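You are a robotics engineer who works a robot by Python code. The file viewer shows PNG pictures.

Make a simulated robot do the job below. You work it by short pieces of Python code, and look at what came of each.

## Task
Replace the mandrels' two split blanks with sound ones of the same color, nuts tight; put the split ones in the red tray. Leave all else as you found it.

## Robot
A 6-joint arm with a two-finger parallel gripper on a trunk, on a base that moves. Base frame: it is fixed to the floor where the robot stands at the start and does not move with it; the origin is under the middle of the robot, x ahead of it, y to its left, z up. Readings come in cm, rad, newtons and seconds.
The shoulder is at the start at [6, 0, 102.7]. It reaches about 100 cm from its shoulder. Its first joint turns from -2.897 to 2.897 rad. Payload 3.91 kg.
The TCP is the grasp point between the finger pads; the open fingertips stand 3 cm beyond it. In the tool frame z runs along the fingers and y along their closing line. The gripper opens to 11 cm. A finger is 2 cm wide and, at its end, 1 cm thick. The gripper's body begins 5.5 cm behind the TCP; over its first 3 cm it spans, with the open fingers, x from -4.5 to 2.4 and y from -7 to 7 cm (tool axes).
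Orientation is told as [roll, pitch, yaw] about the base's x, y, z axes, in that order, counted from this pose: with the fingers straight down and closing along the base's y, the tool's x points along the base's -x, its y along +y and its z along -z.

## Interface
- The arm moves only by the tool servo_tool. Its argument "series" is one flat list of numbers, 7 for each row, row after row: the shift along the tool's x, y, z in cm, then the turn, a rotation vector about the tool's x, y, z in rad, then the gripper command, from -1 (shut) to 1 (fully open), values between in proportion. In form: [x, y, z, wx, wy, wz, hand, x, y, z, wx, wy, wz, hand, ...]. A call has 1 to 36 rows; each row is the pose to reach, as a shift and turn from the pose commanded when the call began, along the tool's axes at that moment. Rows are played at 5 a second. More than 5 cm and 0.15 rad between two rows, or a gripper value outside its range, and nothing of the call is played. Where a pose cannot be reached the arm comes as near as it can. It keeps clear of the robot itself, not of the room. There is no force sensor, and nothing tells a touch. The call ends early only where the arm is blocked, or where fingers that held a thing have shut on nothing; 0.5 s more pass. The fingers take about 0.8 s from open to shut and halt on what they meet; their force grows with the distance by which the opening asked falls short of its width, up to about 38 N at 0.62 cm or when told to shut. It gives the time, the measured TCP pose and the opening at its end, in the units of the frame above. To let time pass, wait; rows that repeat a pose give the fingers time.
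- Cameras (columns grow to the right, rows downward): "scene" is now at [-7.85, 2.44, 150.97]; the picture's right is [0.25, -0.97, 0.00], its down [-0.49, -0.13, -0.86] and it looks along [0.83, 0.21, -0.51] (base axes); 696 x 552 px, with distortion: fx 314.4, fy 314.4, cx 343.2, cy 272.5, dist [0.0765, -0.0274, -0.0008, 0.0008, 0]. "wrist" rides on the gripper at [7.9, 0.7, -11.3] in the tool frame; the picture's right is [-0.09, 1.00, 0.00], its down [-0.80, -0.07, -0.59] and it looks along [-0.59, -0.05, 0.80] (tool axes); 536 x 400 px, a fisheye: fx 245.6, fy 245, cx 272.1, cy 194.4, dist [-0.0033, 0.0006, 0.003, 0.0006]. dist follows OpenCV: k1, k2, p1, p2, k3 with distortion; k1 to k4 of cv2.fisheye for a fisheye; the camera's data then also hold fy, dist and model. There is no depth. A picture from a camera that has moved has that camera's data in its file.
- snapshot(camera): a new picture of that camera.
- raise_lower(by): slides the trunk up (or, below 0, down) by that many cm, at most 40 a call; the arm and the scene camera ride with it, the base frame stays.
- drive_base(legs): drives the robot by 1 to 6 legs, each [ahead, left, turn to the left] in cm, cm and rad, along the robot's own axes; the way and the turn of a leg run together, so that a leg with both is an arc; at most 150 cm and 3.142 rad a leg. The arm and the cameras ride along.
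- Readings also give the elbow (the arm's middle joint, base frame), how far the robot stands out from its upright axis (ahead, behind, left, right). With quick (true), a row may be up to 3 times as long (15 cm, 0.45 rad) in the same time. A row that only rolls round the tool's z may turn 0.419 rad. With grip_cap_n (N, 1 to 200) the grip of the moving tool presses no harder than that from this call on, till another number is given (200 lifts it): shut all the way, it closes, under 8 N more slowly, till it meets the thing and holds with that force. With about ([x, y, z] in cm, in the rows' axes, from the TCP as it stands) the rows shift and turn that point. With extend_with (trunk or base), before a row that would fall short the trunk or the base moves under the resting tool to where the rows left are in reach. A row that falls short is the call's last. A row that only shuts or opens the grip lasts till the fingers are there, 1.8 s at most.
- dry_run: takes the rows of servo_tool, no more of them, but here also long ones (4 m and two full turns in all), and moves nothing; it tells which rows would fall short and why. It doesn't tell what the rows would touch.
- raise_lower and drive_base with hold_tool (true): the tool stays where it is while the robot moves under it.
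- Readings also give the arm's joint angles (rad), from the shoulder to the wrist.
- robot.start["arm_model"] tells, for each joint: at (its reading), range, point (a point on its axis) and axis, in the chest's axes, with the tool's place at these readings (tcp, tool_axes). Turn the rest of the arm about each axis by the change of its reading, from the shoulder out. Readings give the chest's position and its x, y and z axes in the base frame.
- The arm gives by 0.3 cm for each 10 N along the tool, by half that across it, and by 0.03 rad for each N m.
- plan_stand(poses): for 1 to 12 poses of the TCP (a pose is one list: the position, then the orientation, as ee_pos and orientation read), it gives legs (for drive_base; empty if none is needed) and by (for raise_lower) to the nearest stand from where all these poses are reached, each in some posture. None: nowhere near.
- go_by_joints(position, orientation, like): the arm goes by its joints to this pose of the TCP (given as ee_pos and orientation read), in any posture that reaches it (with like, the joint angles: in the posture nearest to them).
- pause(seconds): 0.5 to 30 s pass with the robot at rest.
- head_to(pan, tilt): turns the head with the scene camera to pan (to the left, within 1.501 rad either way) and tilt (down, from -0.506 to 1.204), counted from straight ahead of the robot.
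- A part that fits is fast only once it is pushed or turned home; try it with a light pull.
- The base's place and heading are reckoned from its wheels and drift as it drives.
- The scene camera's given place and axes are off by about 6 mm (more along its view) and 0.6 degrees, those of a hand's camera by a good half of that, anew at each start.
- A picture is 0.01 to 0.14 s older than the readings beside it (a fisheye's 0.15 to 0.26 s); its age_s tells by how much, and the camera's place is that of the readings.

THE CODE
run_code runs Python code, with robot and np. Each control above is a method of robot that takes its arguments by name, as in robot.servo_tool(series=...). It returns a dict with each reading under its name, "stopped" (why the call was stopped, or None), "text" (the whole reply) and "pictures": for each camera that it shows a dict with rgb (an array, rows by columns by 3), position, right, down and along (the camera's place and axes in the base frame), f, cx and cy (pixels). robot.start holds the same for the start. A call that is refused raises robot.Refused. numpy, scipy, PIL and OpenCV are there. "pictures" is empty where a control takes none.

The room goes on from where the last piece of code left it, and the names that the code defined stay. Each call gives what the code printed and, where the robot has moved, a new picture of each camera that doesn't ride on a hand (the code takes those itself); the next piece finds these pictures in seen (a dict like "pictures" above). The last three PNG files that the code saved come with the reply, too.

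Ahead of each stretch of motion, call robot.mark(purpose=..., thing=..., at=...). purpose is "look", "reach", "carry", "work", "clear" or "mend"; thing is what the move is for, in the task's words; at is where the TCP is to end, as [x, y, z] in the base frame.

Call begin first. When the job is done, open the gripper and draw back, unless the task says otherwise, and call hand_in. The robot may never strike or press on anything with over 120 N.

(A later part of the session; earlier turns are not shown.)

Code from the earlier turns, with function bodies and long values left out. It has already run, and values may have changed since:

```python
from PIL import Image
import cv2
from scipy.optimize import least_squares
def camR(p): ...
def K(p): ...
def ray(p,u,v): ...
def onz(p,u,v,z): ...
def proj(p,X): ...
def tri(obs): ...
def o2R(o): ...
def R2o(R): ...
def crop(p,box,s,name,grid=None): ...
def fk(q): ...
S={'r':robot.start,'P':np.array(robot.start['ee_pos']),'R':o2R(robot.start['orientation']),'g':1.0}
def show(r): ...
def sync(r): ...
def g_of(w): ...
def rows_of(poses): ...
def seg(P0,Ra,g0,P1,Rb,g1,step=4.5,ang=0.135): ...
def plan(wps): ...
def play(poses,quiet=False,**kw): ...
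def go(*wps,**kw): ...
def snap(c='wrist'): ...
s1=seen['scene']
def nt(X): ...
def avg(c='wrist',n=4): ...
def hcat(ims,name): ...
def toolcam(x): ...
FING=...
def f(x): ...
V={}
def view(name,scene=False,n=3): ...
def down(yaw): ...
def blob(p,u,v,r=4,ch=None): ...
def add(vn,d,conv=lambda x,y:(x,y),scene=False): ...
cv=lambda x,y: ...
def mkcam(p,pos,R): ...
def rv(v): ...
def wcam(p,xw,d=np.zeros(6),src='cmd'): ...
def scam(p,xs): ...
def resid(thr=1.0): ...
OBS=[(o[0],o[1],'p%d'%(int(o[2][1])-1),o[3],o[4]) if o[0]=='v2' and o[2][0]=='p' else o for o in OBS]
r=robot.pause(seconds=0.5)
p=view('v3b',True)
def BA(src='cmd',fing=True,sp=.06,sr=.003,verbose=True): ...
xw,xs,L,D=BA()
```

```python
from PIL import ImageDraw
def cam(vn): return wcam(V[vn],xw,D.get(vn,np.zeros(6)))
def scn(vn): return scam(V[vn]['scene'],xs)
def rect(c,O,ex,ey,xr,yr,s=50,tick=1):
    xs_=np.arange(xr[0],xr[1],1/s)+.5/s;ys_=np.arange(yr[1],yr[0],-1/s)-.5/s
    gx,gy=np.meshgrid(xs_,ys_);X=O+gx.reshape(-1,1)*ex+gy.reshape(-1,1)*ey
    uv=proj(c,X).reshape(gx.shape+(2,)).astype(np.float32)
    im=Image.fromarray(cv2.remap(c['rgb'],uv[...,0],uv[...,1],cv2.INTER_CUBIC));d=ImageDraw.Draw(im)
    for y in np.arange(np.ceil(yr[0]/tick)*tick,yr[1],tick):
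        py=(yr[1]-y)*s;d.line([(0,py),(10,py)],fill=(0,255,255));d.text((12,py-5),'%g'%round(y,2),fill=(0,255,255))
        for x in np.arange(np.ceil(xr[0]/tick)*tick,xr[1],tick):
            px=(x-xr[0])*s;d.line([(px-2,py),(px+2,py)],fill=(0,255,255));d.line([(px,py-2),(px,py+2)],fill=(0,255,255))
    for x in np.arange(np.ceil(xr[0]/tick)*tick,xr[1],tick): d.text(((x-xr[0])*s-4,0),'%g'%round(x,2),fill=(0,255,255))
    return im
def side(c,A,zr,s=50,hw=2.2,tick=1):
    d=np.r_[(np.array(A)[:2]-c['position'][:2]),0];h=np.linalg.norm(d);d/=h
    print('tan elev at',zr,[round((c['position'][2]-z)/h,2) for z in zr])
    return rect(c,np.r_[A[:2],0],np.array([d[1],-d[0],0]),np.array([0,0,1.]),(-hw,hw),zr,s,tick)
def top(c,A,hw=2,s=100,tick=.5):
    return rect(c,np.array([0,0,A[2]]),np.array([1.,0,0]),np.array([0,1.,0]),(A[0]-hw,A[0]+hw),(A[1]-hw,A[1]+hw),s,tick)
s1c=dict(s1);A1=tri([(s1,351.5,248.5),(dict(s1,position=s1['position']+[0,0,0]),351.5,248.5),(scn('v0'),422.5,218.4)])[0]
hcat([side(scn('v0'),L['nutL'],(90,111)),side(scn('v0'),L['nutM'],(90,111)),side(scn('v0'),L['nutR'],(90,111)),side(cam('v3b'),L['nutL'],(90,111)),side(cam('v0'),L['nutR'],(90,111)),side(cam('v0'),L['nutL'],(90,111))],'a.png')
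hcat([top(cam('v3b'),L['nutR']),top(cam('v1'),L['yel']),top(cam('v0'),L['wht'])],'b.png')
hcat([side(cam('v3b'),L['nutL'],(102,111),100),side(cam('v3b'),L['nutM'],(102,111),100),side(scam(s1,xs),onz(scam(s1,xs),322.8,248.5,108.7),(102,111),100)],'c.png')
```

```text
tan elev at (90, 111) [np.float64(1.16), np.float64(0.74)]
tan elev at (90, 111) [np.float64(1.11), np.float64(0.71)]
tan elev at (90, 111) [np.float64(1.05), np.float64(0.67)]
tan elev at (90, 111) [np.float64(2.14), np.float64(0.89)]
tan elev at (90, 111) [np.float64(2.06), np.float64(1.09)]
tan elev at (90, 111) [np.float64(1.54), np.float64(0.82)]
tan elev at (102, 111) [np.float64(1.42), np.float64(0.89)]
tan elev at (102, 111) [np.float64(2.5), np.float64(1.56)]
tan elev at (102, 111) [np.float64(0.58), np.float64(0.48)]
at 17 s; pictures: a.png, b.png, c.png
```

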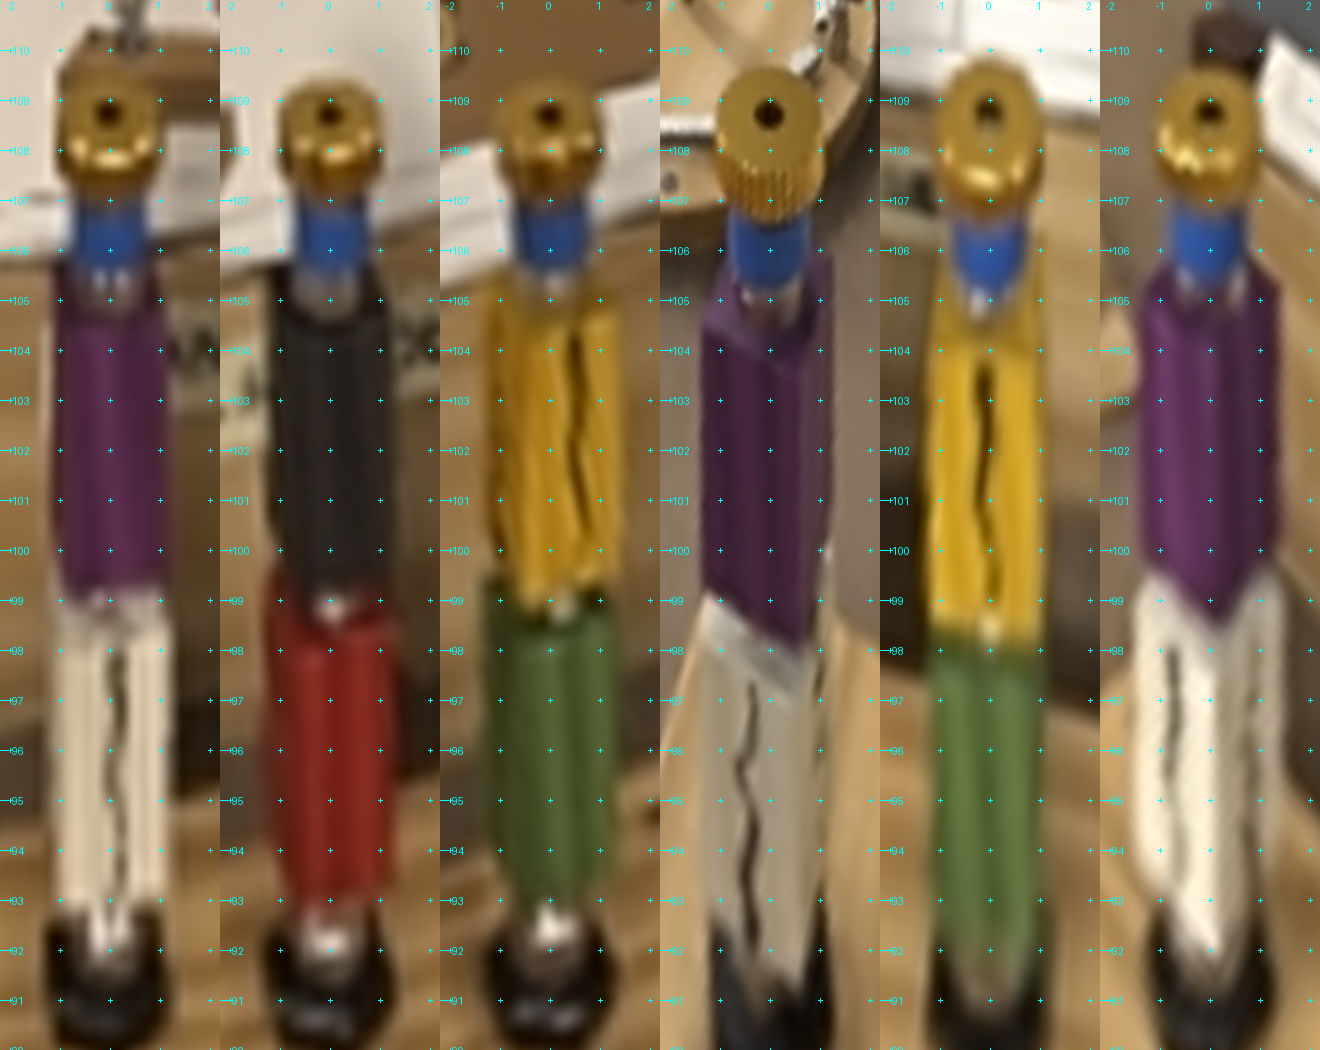

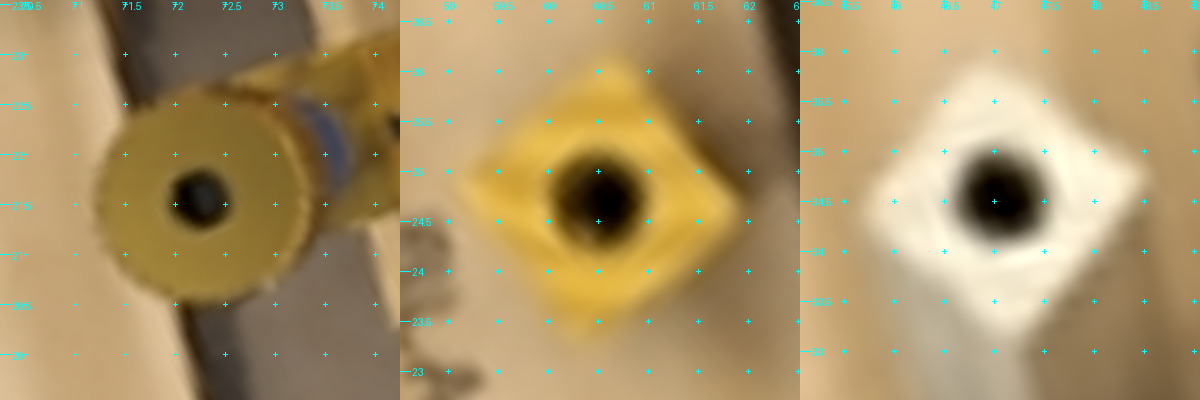

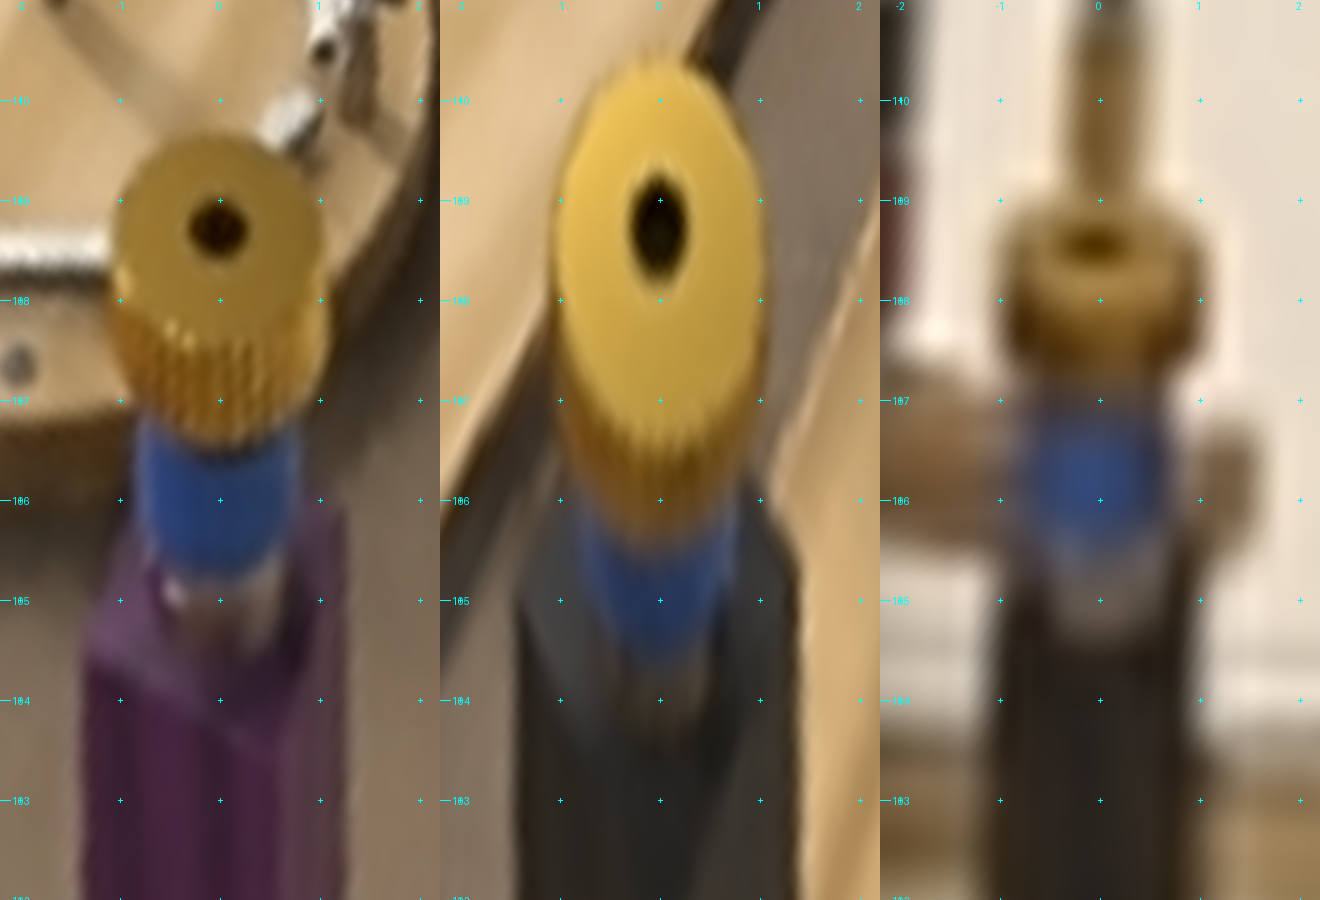

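```python
def look(name,scene=True):
    S['r']=robot.pause(seconds=0.5);return view(name,scene,n=1)
AR=np.array([72.26,21.55])
go(dict(p=[*AR,113],g=g_of(3.8),step=1),dict(p=[*AR,110.9],step=.8))
p=look('v4')
def tcam(vn):
    c=toolcam(xw);c['rgb']=V[vn]['rgb'];return c
def ttop(vn,z,hw=2.2,s=120): return rect(tcam(vn),np.array([0,0,z]),np.array([0,1.,0]),np.array([1.,0,0]),(-hw,hw),(-hw,hw),s,.5)
def tside(vn,zr=(-6,0),hw=2.2,s=120): return rect(tcam(vn),np.array([0,0,0.]),np.array([0,-1.,0]),np.array([0,0,-1.]),(-hw,hw),zr,s,.5)
uv=blob(p,*proj(cam('v4'),L['nutR']),7);print(uv,proj(cam('v4'),L['nutR']),onz(cam('v4'),*uv,108.73))
hcat([crop(p,(200,60,350,230),4,None,20),ttop('v4',2.17)],'a.png')
crop(p['scene'],(390,170,460,260),9,'b.png',10)
```

```text
t 18.8 pos [72.28, 21.58, 110.83] ori [0.003, 0.004, -2.647] w 3.84 q [-1.417, 0.55, 0.0, 1.176, -0.002, 1.408, 2.934] stopped None
[271.875 163.911] [272.619 164.291] [ 72.248  21.6   108.73 ]
at 19 s; pictures: scene, a.png, b.png
```

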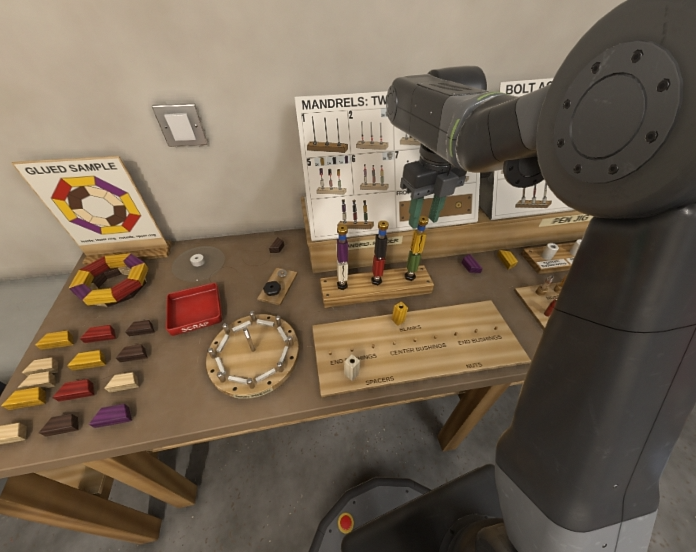

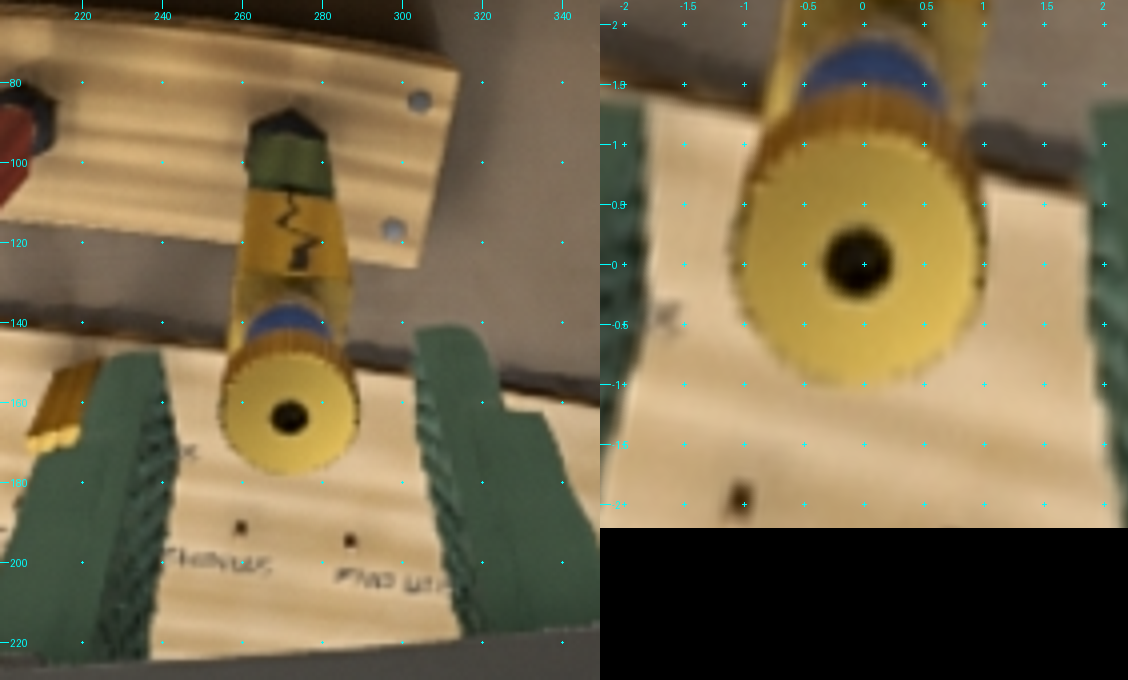

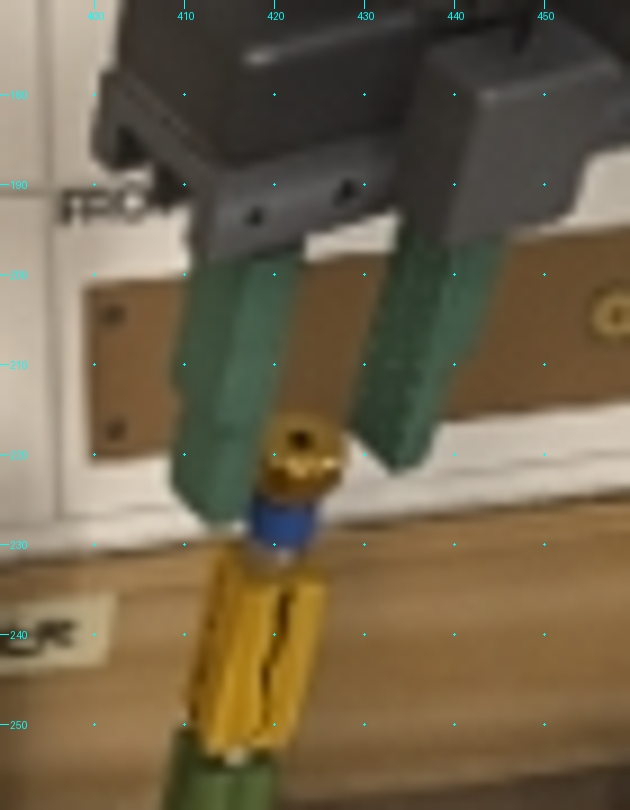

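```python
AR=np.array([72.25,21.59])
robot.mark(purpose='work',thing='nut of the right mandrel',at=[*map(float,AR),111.0])
go(dict(p=[*AR,110.9]),dict(g=-1));look('v5')
def yaw(): return R2o(S['R'])[2]
def roll(a,dz=0,rate=0.4,slow0=0,slow1=0):
    sg=np.sign(a);steps=[0.1,0.2][:slow0];e=[0.2,0.1][2-slow1:]
    rest=abs(a)-sum(steps)-sum(e);n=int(np.ceil(rest/rate-1e-6));steps=steps+[rest/n]*n+e
    c=np.cumsum(steps)
    return [(S['P']+[0,0,dz*x/abs(a)],rv([0,0,sg*x])@S['R'],S['g']) for x in c]
play(roll(2.9,0,0.35,slow0=2));look('v6')
ims=[ttop('v5',2.17,1.8),ttop('v6',2.17,1.8)]
hcat(ims,'a.png')
hcat([crop(V[k],(200,60,350,230),4,None,20) for k in('v5','v6')],'b.png')
```

```text
t 20.2 pos [72.29, 21.63, 110.78] ori [0.004, 0.004, -2.647] w 2.01 q [-1.419, 0.552, 0.0, 1.178, -0.003, 1.407, 2.936] stopped None
t 23.1 pos [72.43, 21.64, 110.87] ori [0.001, 0.002, 0.254] w 2.0 q [-1.417, 0.553, 0.0, 1.169, 0.002, 1.417, 0.03] stopped None
at 24 s; pictures: scene, a.png, b.png
```

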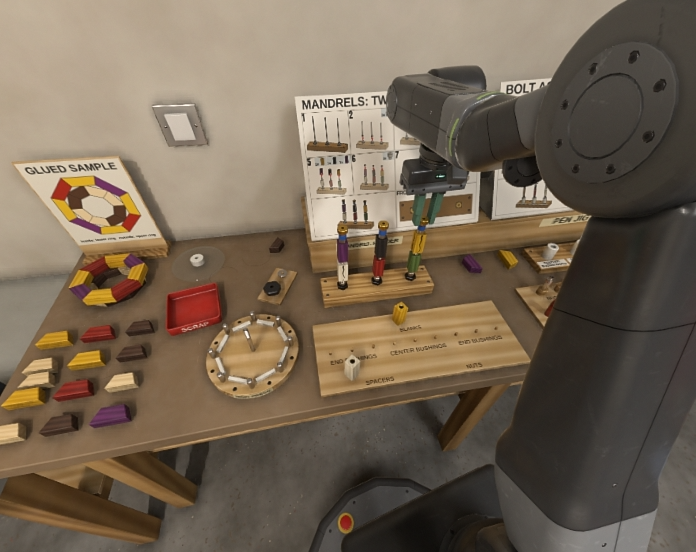

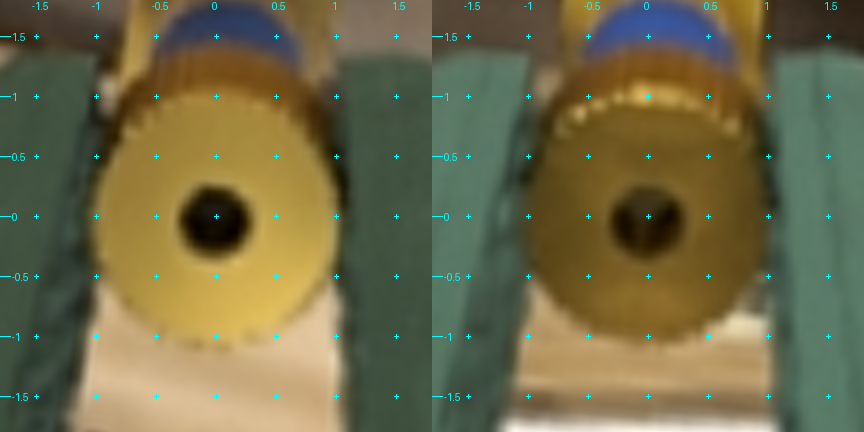

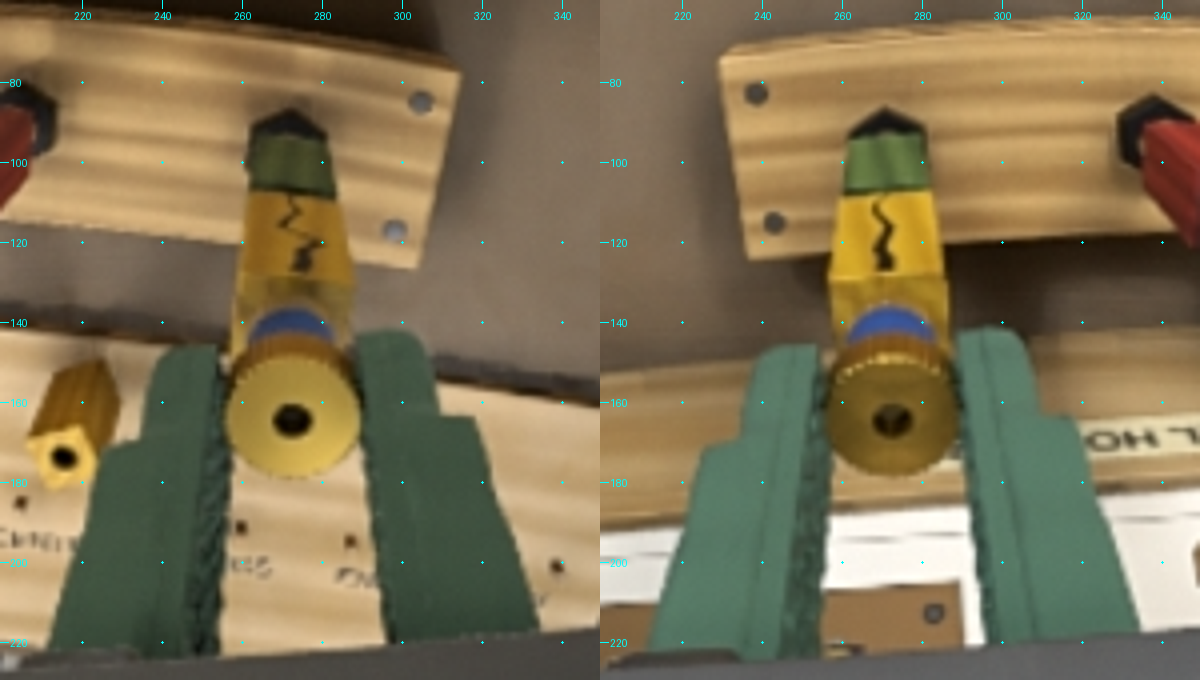

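```python
try:
    play(roll(2.95,0.15,0.4))
except robot.Refused as e:
    print('refused',e);play(roll(2.95,0.15,0.14))
look('v7')
hcat([ttop(k,2.17,1.8) for k in('v5','v6','v7')],'a.png')
hcat([crop(V[k],(235,110,310,190),7,None,10) for k in('v5','v7')],'b.png')
hcat([crop(V[k]['scene'],(400,195,445,245),10,None,10) for k in('v5','v6','v7')],'c.png')
```

```text
t 25.8 pos [72.26, 21.62, 110.97] ori [-0.003, 0.0, -3.079] w 2.0 q [-1.415, 0.552, 0.0, 1.171, 0.003, 1.415, -2.922] stopped None
at 26 s; pictures: scene, a.png, b.png, c.png
```

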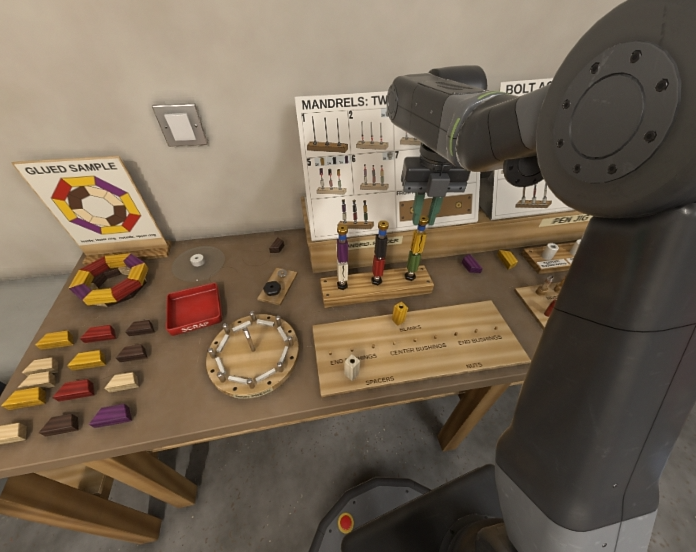

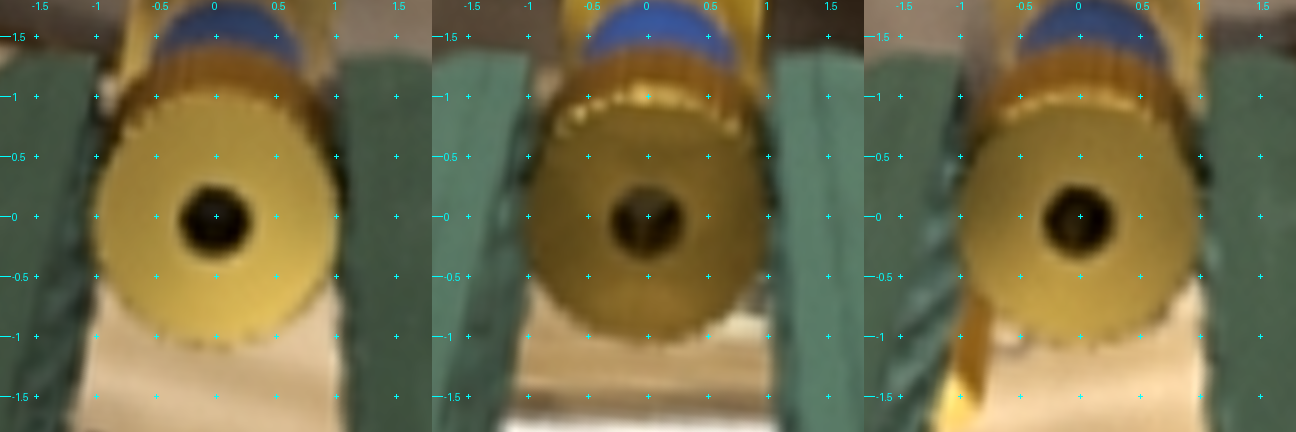

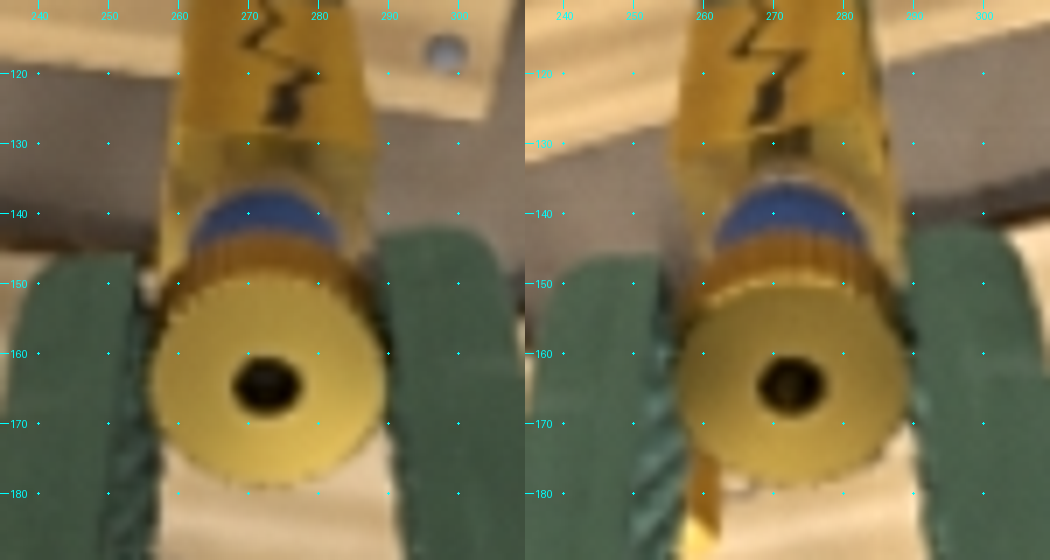

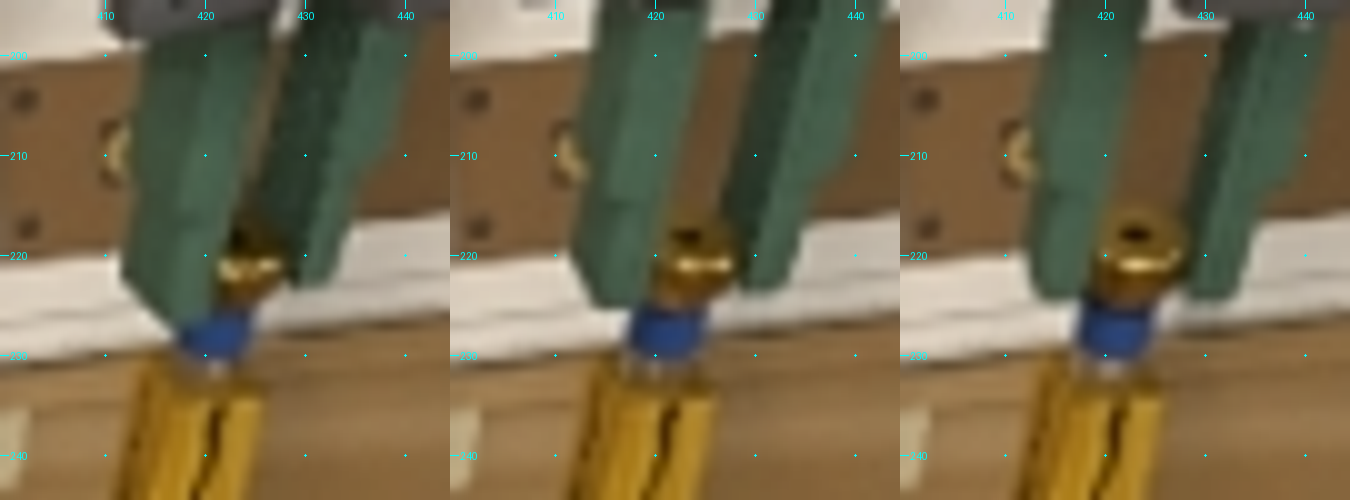

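```python
LM={'scBL':.3,'scBR':.3,'scFL':.3,'scFR':.3,'nutM':.3,'nutL':.3,'yel':.45,'wht':.45}
def loc(vn,verbose=True,store=False):
    p=V[vn];d=np.zeros(6);ob=[]
    c=wcam(p,xw,d);g=p['rgb'].astype(float)
    for k,rad in LM.items():
        uv=proj(c,L[k]);dist=np.linalg.norm(L[k]-c['position']);rp=rad/dist*245
        if not(12<uv[0]<524 and 12<uv[1]<388): continue
        if uv[1]>243-uv[0]*.075 and 70<uv[0]<490: continue
        u2=blob(p,*uv,rp*1.3+1.8)
        if np.linalg.norm(u2-uv)>3.5: continue
        an=np.linspace(0,6.28,12,endpoint=False);ring=g[np.round(u2[1]+(rp*1.2+1.5)*np.sin(an)).astype(int),np.round(u2[0]+(rp*1.2+1.5)*np.cos(an)).astype(int)]
        cen=g[int(round(u2[1])),int(round(u2[0]))]
        if (ring[:,0]<ring[:,1]).sum()>0 and k!='wht' or cen[0]>.8*np.percentile(ring[:,0],10): continue
        ob.append((k,u2))
    def f(d):
        c=wcam(p,xw,d)
        return np.r_[np.ravel([(proj(c,L[k])-uv)/.2 for k,uv in ob]),d[:3]/.005,d[3:]/.2]
    s=least_squares(f,d,loss='soft_l1');D[vn]=s.x
    if store: OBS.extend([(vn,False,k,uv,.3) for k,uv in ob])
    if verbose: print(vn,[k for k,_ in ob],'d',s.x,'tcp',p['P']+s.x[3:],'read',p['Pm'],'maxres',np.round(np.abs(s.fun[:-6]).max()*.2,2) if ob else None)
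    return s.x
for k in('v4','v5','v6','v7'): loc(k)
def rewind(a,dz=0):
    ps=[(S['P'],S['R'],g_of(3.6))];g=S['g'];S['g']=g_of(3.6);ps+=roll(a,dz,0.41);S['g']=g
    ps.append((ps[-1][0],ps[-1][1],-1))
    return play(ps)
rewind(-5.85);look('v8');loc('v8')
play(roll(5.85,0.35,0.4));look('v9');loc('v9')
hcat([crop(V[k],(235,110,310,190),6,None,10) for k in('v7','v9')],'b.png')
hcat([crop(V[k]['scene'],(400,195,445,245),10,None,10) for k in('v7','v9')],'c.png')
```

```text
v4 ['scBL', 'scBR', 'scFR', 'nutL'] d [-0.    -0.006 -0.002  0.021 -0.078  0.084] tcp [ 72.281  21.472 110.984] read [ 72.28  21.57 110.84] maxres 0.1
v5 ['scBL', 'scBR', 'scFL', 'scFR', 'nutM', 'nutL', 'yel'] d [-0.003 -0.004  0.     0.057 -0.017  0.04 ] tcp [ 72.307  21.573 110.94 ] read [ 72.29  21.63 110.78] maxres 3.99
v6 ['scBL', 'scBR', 'scFL', 'scFR', 'nutM', 'nutL'] d [ 0.002  0.004  0.006  0.011 -0.019 -0.009] tcp [ 72.261  21.571 110.891] read [ 72.43  21.65 110.87] maxres 1.28
v7 ['scBL', 'scBR', 'scFL', 'scFR', 'nutM', 'nutL'] d [ 0.003  0.001  0.002  0.078 -0.081  0.006] tcp [ 72.328  21.509 111.056] read [ 72.26  21.62 110.97] maxres 1.18
t 30.6 pos [72.37, 21.51, 111.09] ori [0.001, 0.006, -2.653] w 2.04 q [-1.417, 0.546, 0.0, 1.175, 0.0, 1.412, 2.939] stopped None
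v8 ['scBL', 'scBR', 'scFR', 'nutM', 'nutL', 'yel', 'wht'] d [ 0.    -0.005 -0.005 -0.003 -0.065  0.17 ] tcp [ 72.247  21.525 111.22 ] read [ 72.37  21.51 111.09] maxres 0.24
t 34.5 pos [72.38, 21.62, 111.16] ori [-0.002, -0.001, -3.083] w 2.07 q [-1.417, 0.55, 0.0, 1.168, 0.002, 1.424, -2.913] stopped None
v9 ['scBL', 'scBR', 'scFL', 'scFR', 'nutM', 'nutL'] d [ 0.001  0.002 -0.002  0.031 -0.073 -0.075] tcp [ 72.281  21.517 111.325] read [ 72.38  21.62 111.16] maxres 1.55
at 35 s; pictures: scene, b.png, c.png
```

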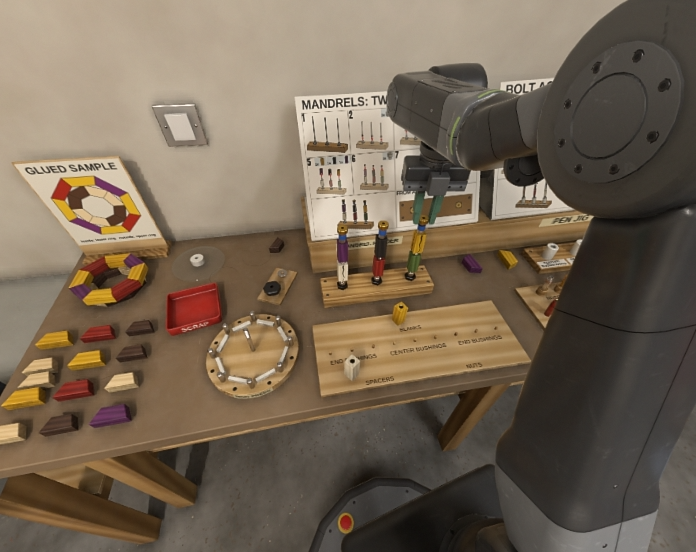

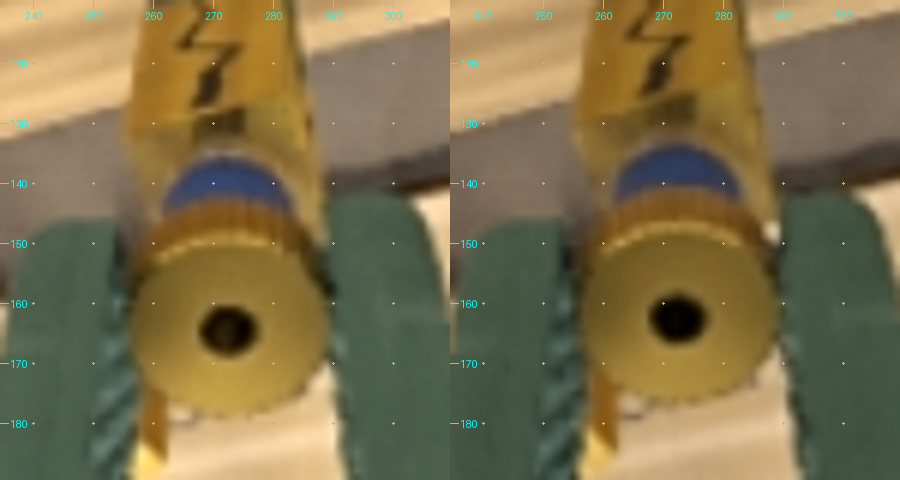

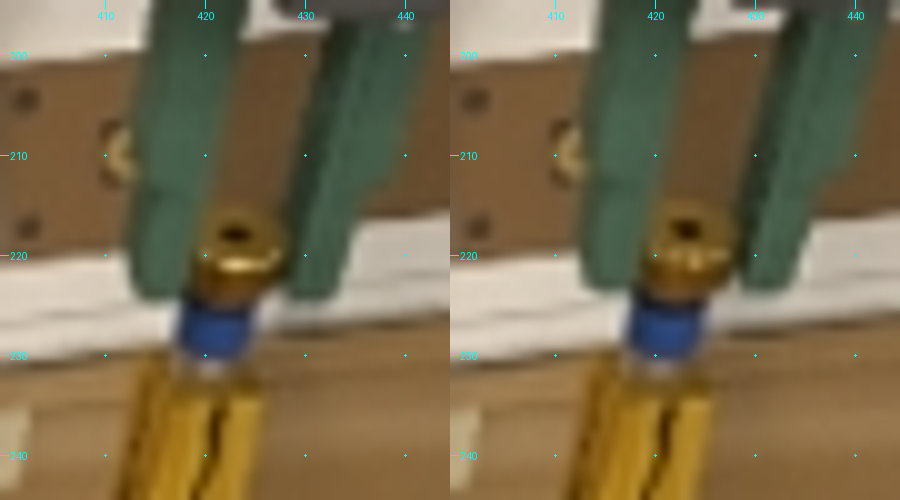

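```python
def nutz(vn,k='nutR',guess=0.2):
    c=scn(vn);c0=scn('v0')
    m=blob(c,*proj(c,L['nutM']),2.6);e=m-proj(c,L['nutM']);e0=blob(c0,*proj(c0,L['nutM']),2.6)-proj(c0,L['nutM'])
    b0=blob(c0,*proj(c0,L[k]),2.6)-proj(c0,L[k])-e0
    b=blob(c,*(proj(c,L[k]+[0,0,guess])+e),2.6)-proj(c,L[k])-e-b0
    J=proj(c,L[k]+[0,0,1])-proj(c,L[k]);return round(float(b@J/(J@J)),3)
print([nutz(k) for k in('v3b','v4','v6','v7','v9')])
rewind(-5.85,-0.35);z0=S['r']['ee_pos'][2]
play(roll(5.85,0.4,0.4));look('v10');loc('v10');print('rise',S['r']['ee_pos'][2]-z0,nutz('v10',guess=.35))
hcat([crop(V[k],(235,110,310,190),6,None,10) for k in('v9','v10')]+[crop(V['v10']['scene'],(400,195,445,245),10,None,10)],'b.png')
```

```text
[0.028, 0.035, 0.114, 0.159, 0.293]
t 40.0 pos [72.27, 21.52, 110.89] ori [0.005, 0.003, -2.655] w 2.06 q [-1.419, 0.548, 0.0, 1.175, -0.003, 1.414, 2.939] stopped None
t 43.4 pos [72.36, 21.58, 111.06] ori [0.0, -0.002, -3.083] w 2.06 q [-1.417, 0.55, 0.0, 1.168, 0.002, 1.424, -2.915] stopped None
v10 ['scBL', 'scBR', 'scFL', 'scFR', 'nutM', 'nutL'] d [-0.     0.002  0.     0.013 -0.063 -0.201] tcp [ 72.263  21.527 111.249] read [ 72.36  21.58 111.06] maxres 1.46
rise 0.1700000000000017 0.435
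at 44 s; pictures: scene, b.png
```

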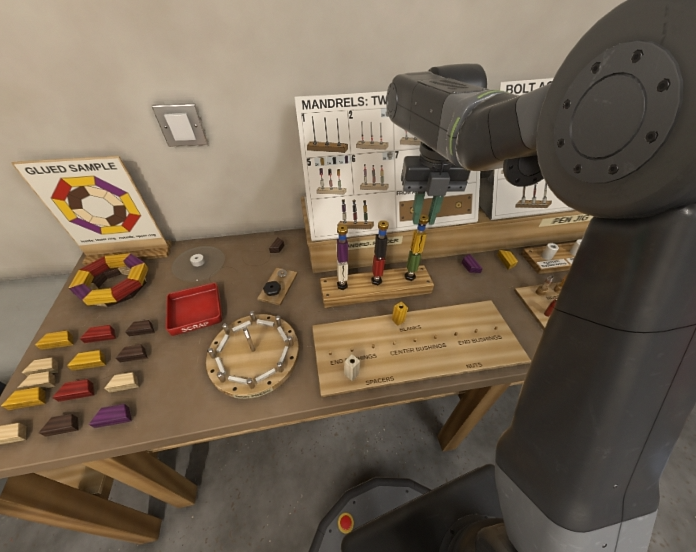

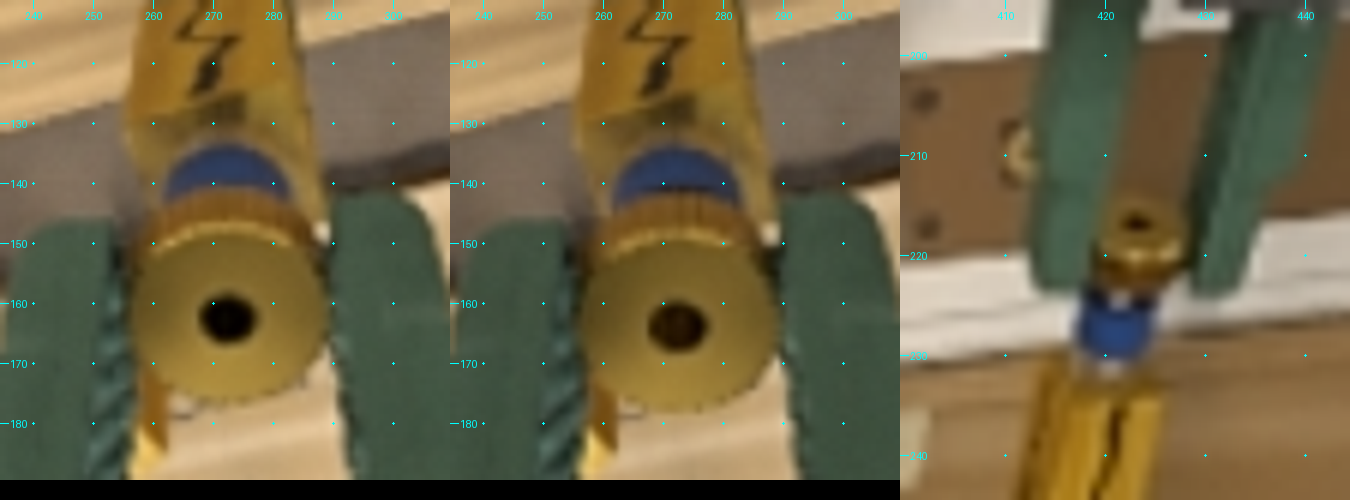

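```python
rewind(-5.85,-0.3);z0=S['r']['ee_pos'][2]
play(roll(5.85,0.45,0.4));look('v11');loc('v11');print('rise',S['r']['ee_pos'][2]-z0,nutz('v11',guess=.6))
hcat([crop(V[k],(235,110,310,190),6,None,10) for k in('v10','v11')]+[crop(V['v11']['scene'],(400,195,445,245),10,None,10)],'b.png')
```

```text
t 48.7 pos [72.34, 21.53, 111.02] ori [0.004, 0.0, -2.65] w 2.03 q [-1.419, 0.548, 0.0, 1.173, -0.003, 1.417, 2.939] stopped None
t 52.2 pos [72.23, 21.66, 111.27] ori [-0.002, -0.004, -3.081] w 2.03 q [-1.417, 0.55, 0.0, 1.168, 0.003, 1.426, -2.916] stopped None
v11 ['scBL', 'scBR', 'scFR', 'nutM', 'nutL'] d [-0.     0.003  0.    -0.014 -0.062 -0.255] tcp [ 72.236  21.528 111.345] read [ 72.23  21.66 111.27] maxres 0.12
rise 0.25 0.533
at 53 s; pictures: scene, b.png
```

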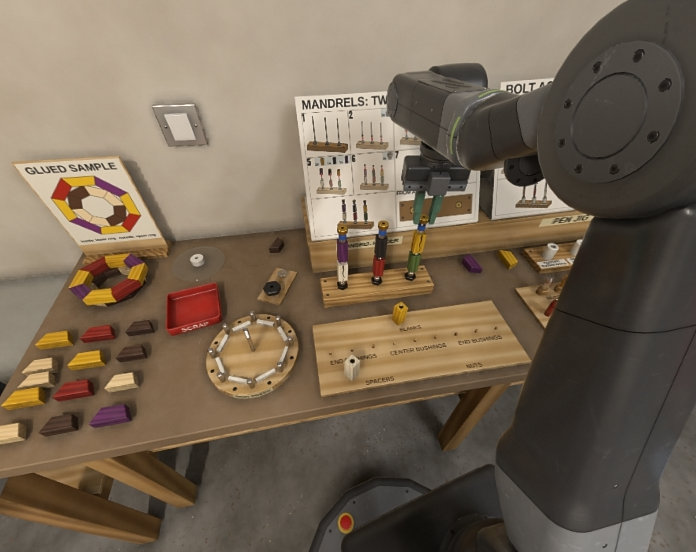

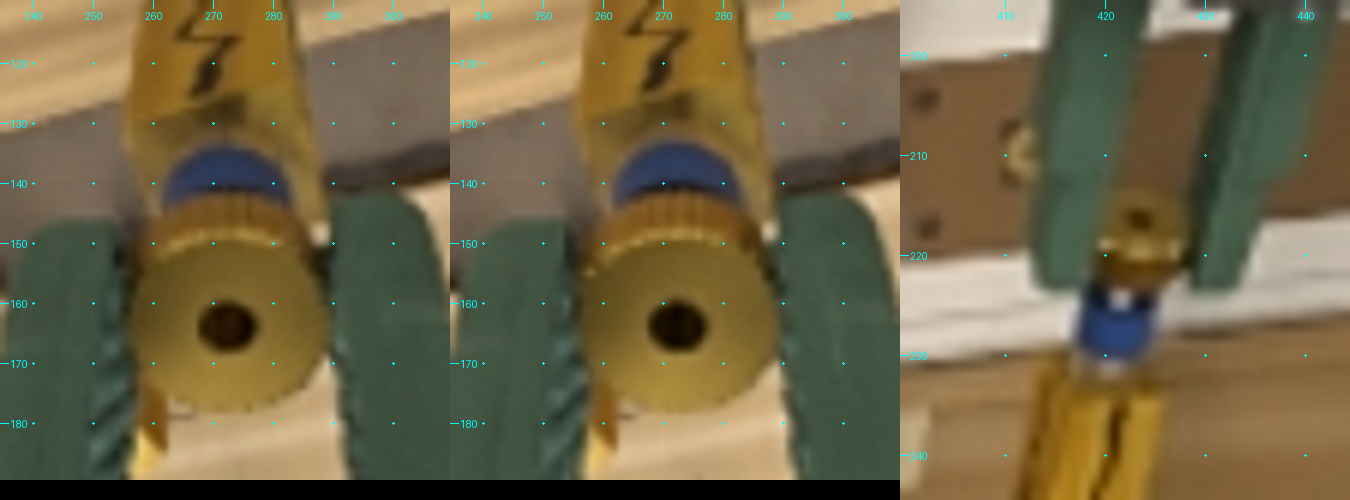

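```python
rewind(-5.85,-0.35);z0=S['r']['ee_pos'][2]
play(roll(5.85,0.45,0.4));look('v12');loc('v12');print('rise',S['r']['ee_pos'][2]-z0,nutz('v12',guess=.75))
hcat([crop(V[k],(235,110,310,190),6,None,10) for k in('v11','v12')]+[crop(V['v12']['scene'],(400,195,445,245),10,None,10)],'b.png')
```

```text
t 57.4 pos [72.28, 21.49, 111.35] ori [0.0, -0.003, -2.649] w 2.07 q [-1.419, 0.55, 0.0, 1.166, -0.003, 1.426, 2.937] stopped None
t 60.9 pos [72.35, 21.53, 111.77] ori [0.002, 0.0, -3.084] w 2.06 q [-1.419, 0.546, 0.0, 1.157, -0.002, 1.436, -2.913] stopped None
v12 ['scBL', 'scBR', 'scFL', 'scFR', 'nutM', 'nutL'] d [-0.001  0.    -0.002  0.047 -0.036  0.099] tcp [ 72.297  21.554 111.799] read [ 72.36  21.54 111.77] maxres 1.6
rise 0.4200000000000017 1.014
at 61 s; pictures: scene, b.png
```

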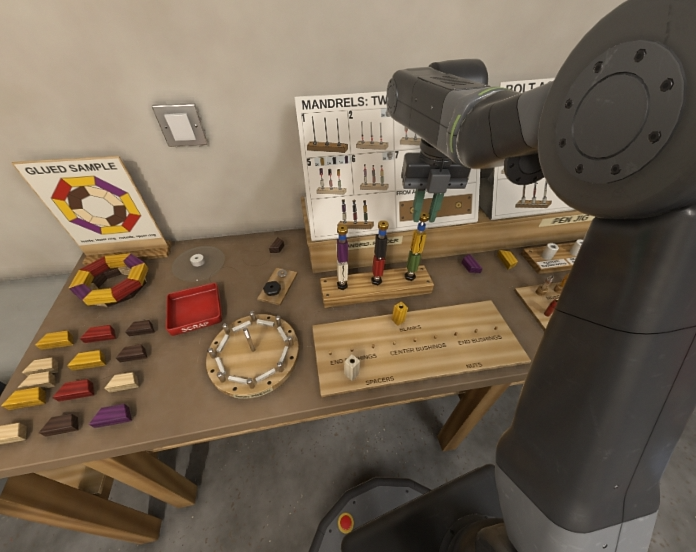

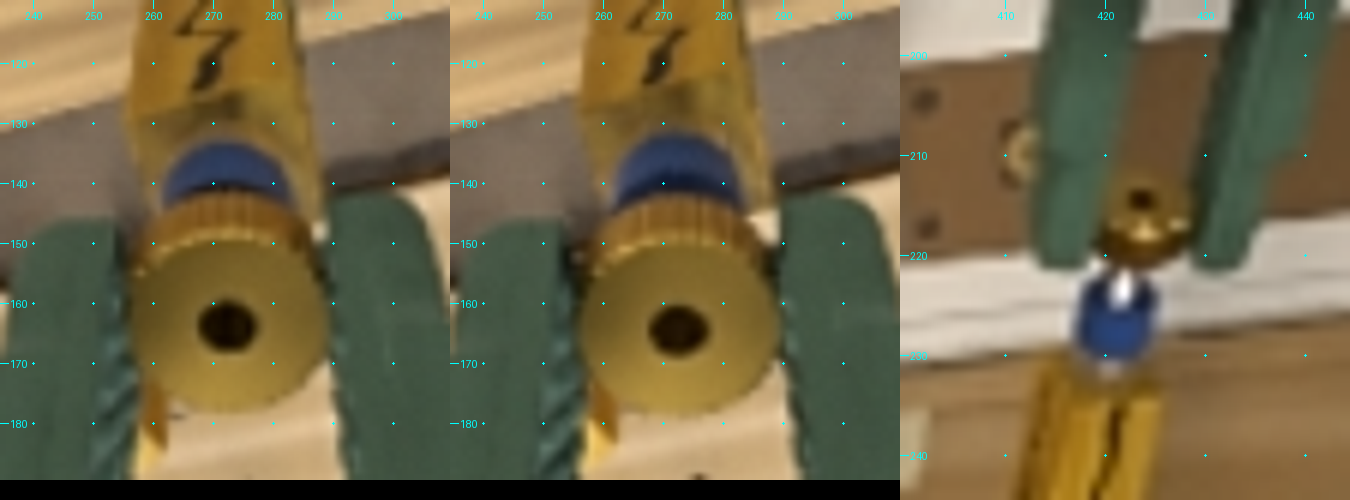

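```python
def ori(yaw,tilt=0): return o2R([0,tilt,yaw])
def cur_yt():
    o=R2o(S['R']);y=o[2];q=S['r']['joint angles'];yy=-1.13-q[0]-q[6]
    return y+2*np.pi*np.round((yy-y)/(2*np.pi)),o[1]
def flow(pts,yaw=None,tilt=None,g=None,vmax=4.0,acc=0.9,v0=0.4,v1=0.4,rad=2.5,rot=(1,-2),gseg=None,wmax=0.38):
    """rounded path through pts; the turn runs between the way points rot[0] and rot[1]"""
    P=[S['P']]+[np.array(p,float) for p in pts];y0,t0=cur_yt()
    y1=y0 if yaw is None else yaw;t1=t0 if tilt is None else tilt;g0=S['g'];g1=g0 if g is None else g
    path=[P[0]];idx=[0]
    for i in range(1,len(P)-1):
        a,b,c=P[i-1],P[i],P[i+1];ra=min(rad,np.linalg.norm(a-b)*.45);rc=min(rad*1.5,np.linalg.norm(c-b)*.45)
        A=b+(a-b)/np.linalg.norm(a-b)*ra;C=b+(c-b)/np.linalg.norm(c-b)*rc
        for j,u in enumerate(np.linspace(0,1,13)):
            path.append((1-u)**2*A+2*u*(1-u)*b+u*u*C)
            if j==6: idx.append(len(path)-1)
    path.append(P[-1]);idx.append(len(path)-1);path=np.array(path)
    s=np.r_[0,np.cumsum(np.linalg.norm(np.diff(path,axis=0),axis=1))];T=s[-1]
    ss=np.linspace(0,T,800)
    def frac(a,b):
        u=np.clip((ss-s[idx[a]])/max(s[idx[b]]-s[idx[a]],1e-6),0,1);return .5*u+.5*u*u*(3-2*u)
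    fr=frac(*rot) if len(P)>3 or rot!=(1,-2) else frac(0,-1);fg=frac(*gseg) if gseg else fr
    ang=np.hypot(y1-y0,t1-t0);wm=wmax if abs(t0)<1e-3 and abs(t1)<1e-3 else .135
    v=np.minimum(vmax,np.minimum(np.sqrt(v0**2+2*acc*ss),np.sqrt(v1**2+2*acc*.6*(T-ss))))
    dt=np.maximum(np.diff(ss)/v[1:],np.diff(fr)*ang/wm);tt=np.r_[0,np.cumsum(dt)];n=int(np.ceil(tt[-1]))
    out=[]
    for k in range(1,n+1):
        sk=np.interp(tt[-1]*k/n,tt,ss);f=np.interp(sk,ss,fr)
        out.append((np.array([np.interp(sk,s,path[:,j]) for j in range(3)]),ori(y0+(y1-y0)*f,t0+(t1-t0)*f),g0+(g1-g0)*np.interp(sk,ss,fg)))
    return out
def mark(purpose,thing,at): robot.mark(purpose=purpose,thing=thing,at=[round(float(a),2) for a in at])
nb=np.array([np.cos(.249),np.sin(.249)]);tb=np.array([-nb[1],nb[0]]);ZB=88.70
PN=L['p8'][:2]+4.2*nb
print(cur_yt(),PN)
mark('carry','nut of the right mandrel',[*PN,91.8])
ps=flow([[*AR,115],[*(PN+[2,3]),112],[*PN,100],[*PN,92.6]],yaw=.25)
print(len(ps))
play(ps);look('v13');loc('v13')
crop(V['v13'],(60,0,480,240),2.7,'a.png',20)
hcat([crop(V['v13']['scene'],(400,195,445,245),10,None,10),crop(V['v13']['scene'],(435,280,500,345),9,None,10)],'b.png')
```

```text
(np.float64(3.2), np.float64(0.0)) [63.012  9.196]
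16
Traceback (most recent call last):
  File "code27", line 38, in <module>
    play(ps);look('v13');loc('v13')
    ~~~~^^^^
  File "code3", line 26, in play
    r=robot.servo_tool(series=rows_of(ch),**kw)
Refused: row 4 steps farther than a row can; nothing moved
at 61 s; pictures: scene
```

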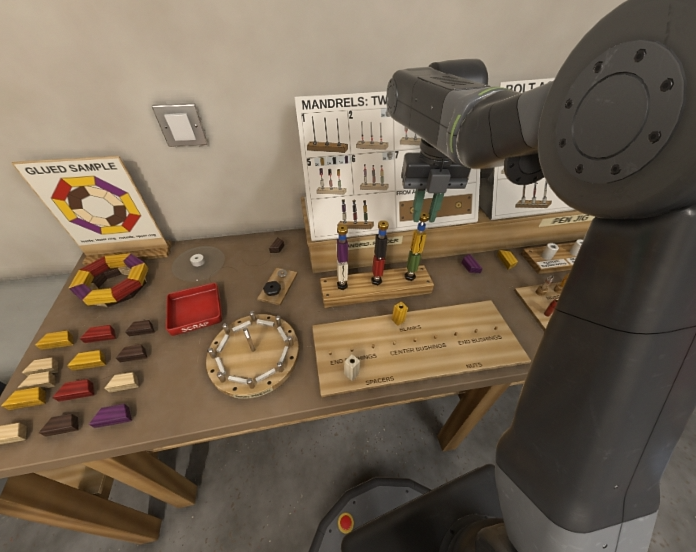

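```python
flow.__defaults__=flow.__defaults__[:-1]+(0.135,)
ps=flow([[*AR,115],[*(PN+[2,3]),112],[*PN,100],[*PN,92.6]],yaw=2.8)
print(len(ps))
play(ps);look('v13');loc('v13')
crop(V['v13'],(60,0,480,240),2.7,'a.png',20)
hcat([crop(V['v13']['scene'],(400,195,445,245),10,None,10),crop(V['v13']['scene'],(435,280,500,345),9,None,10)],'b.png')
```

```text
14
t 64.6 pos [63.12, 9.1, 92.62] ori [0.0, -0.005, 2.8] w 2.06 q [-1.196, 0.597, 0.0, 1.71, 0.003, 0.836, -2.737] stopped None
v13 [] d [0. 0. 0. 0. 0. 0.] tcp [63.012  9.196 92.6  ] read [63.24  9.07 92.52] maxres None
at 65 s; pictures: scene, a.png, b.png
```

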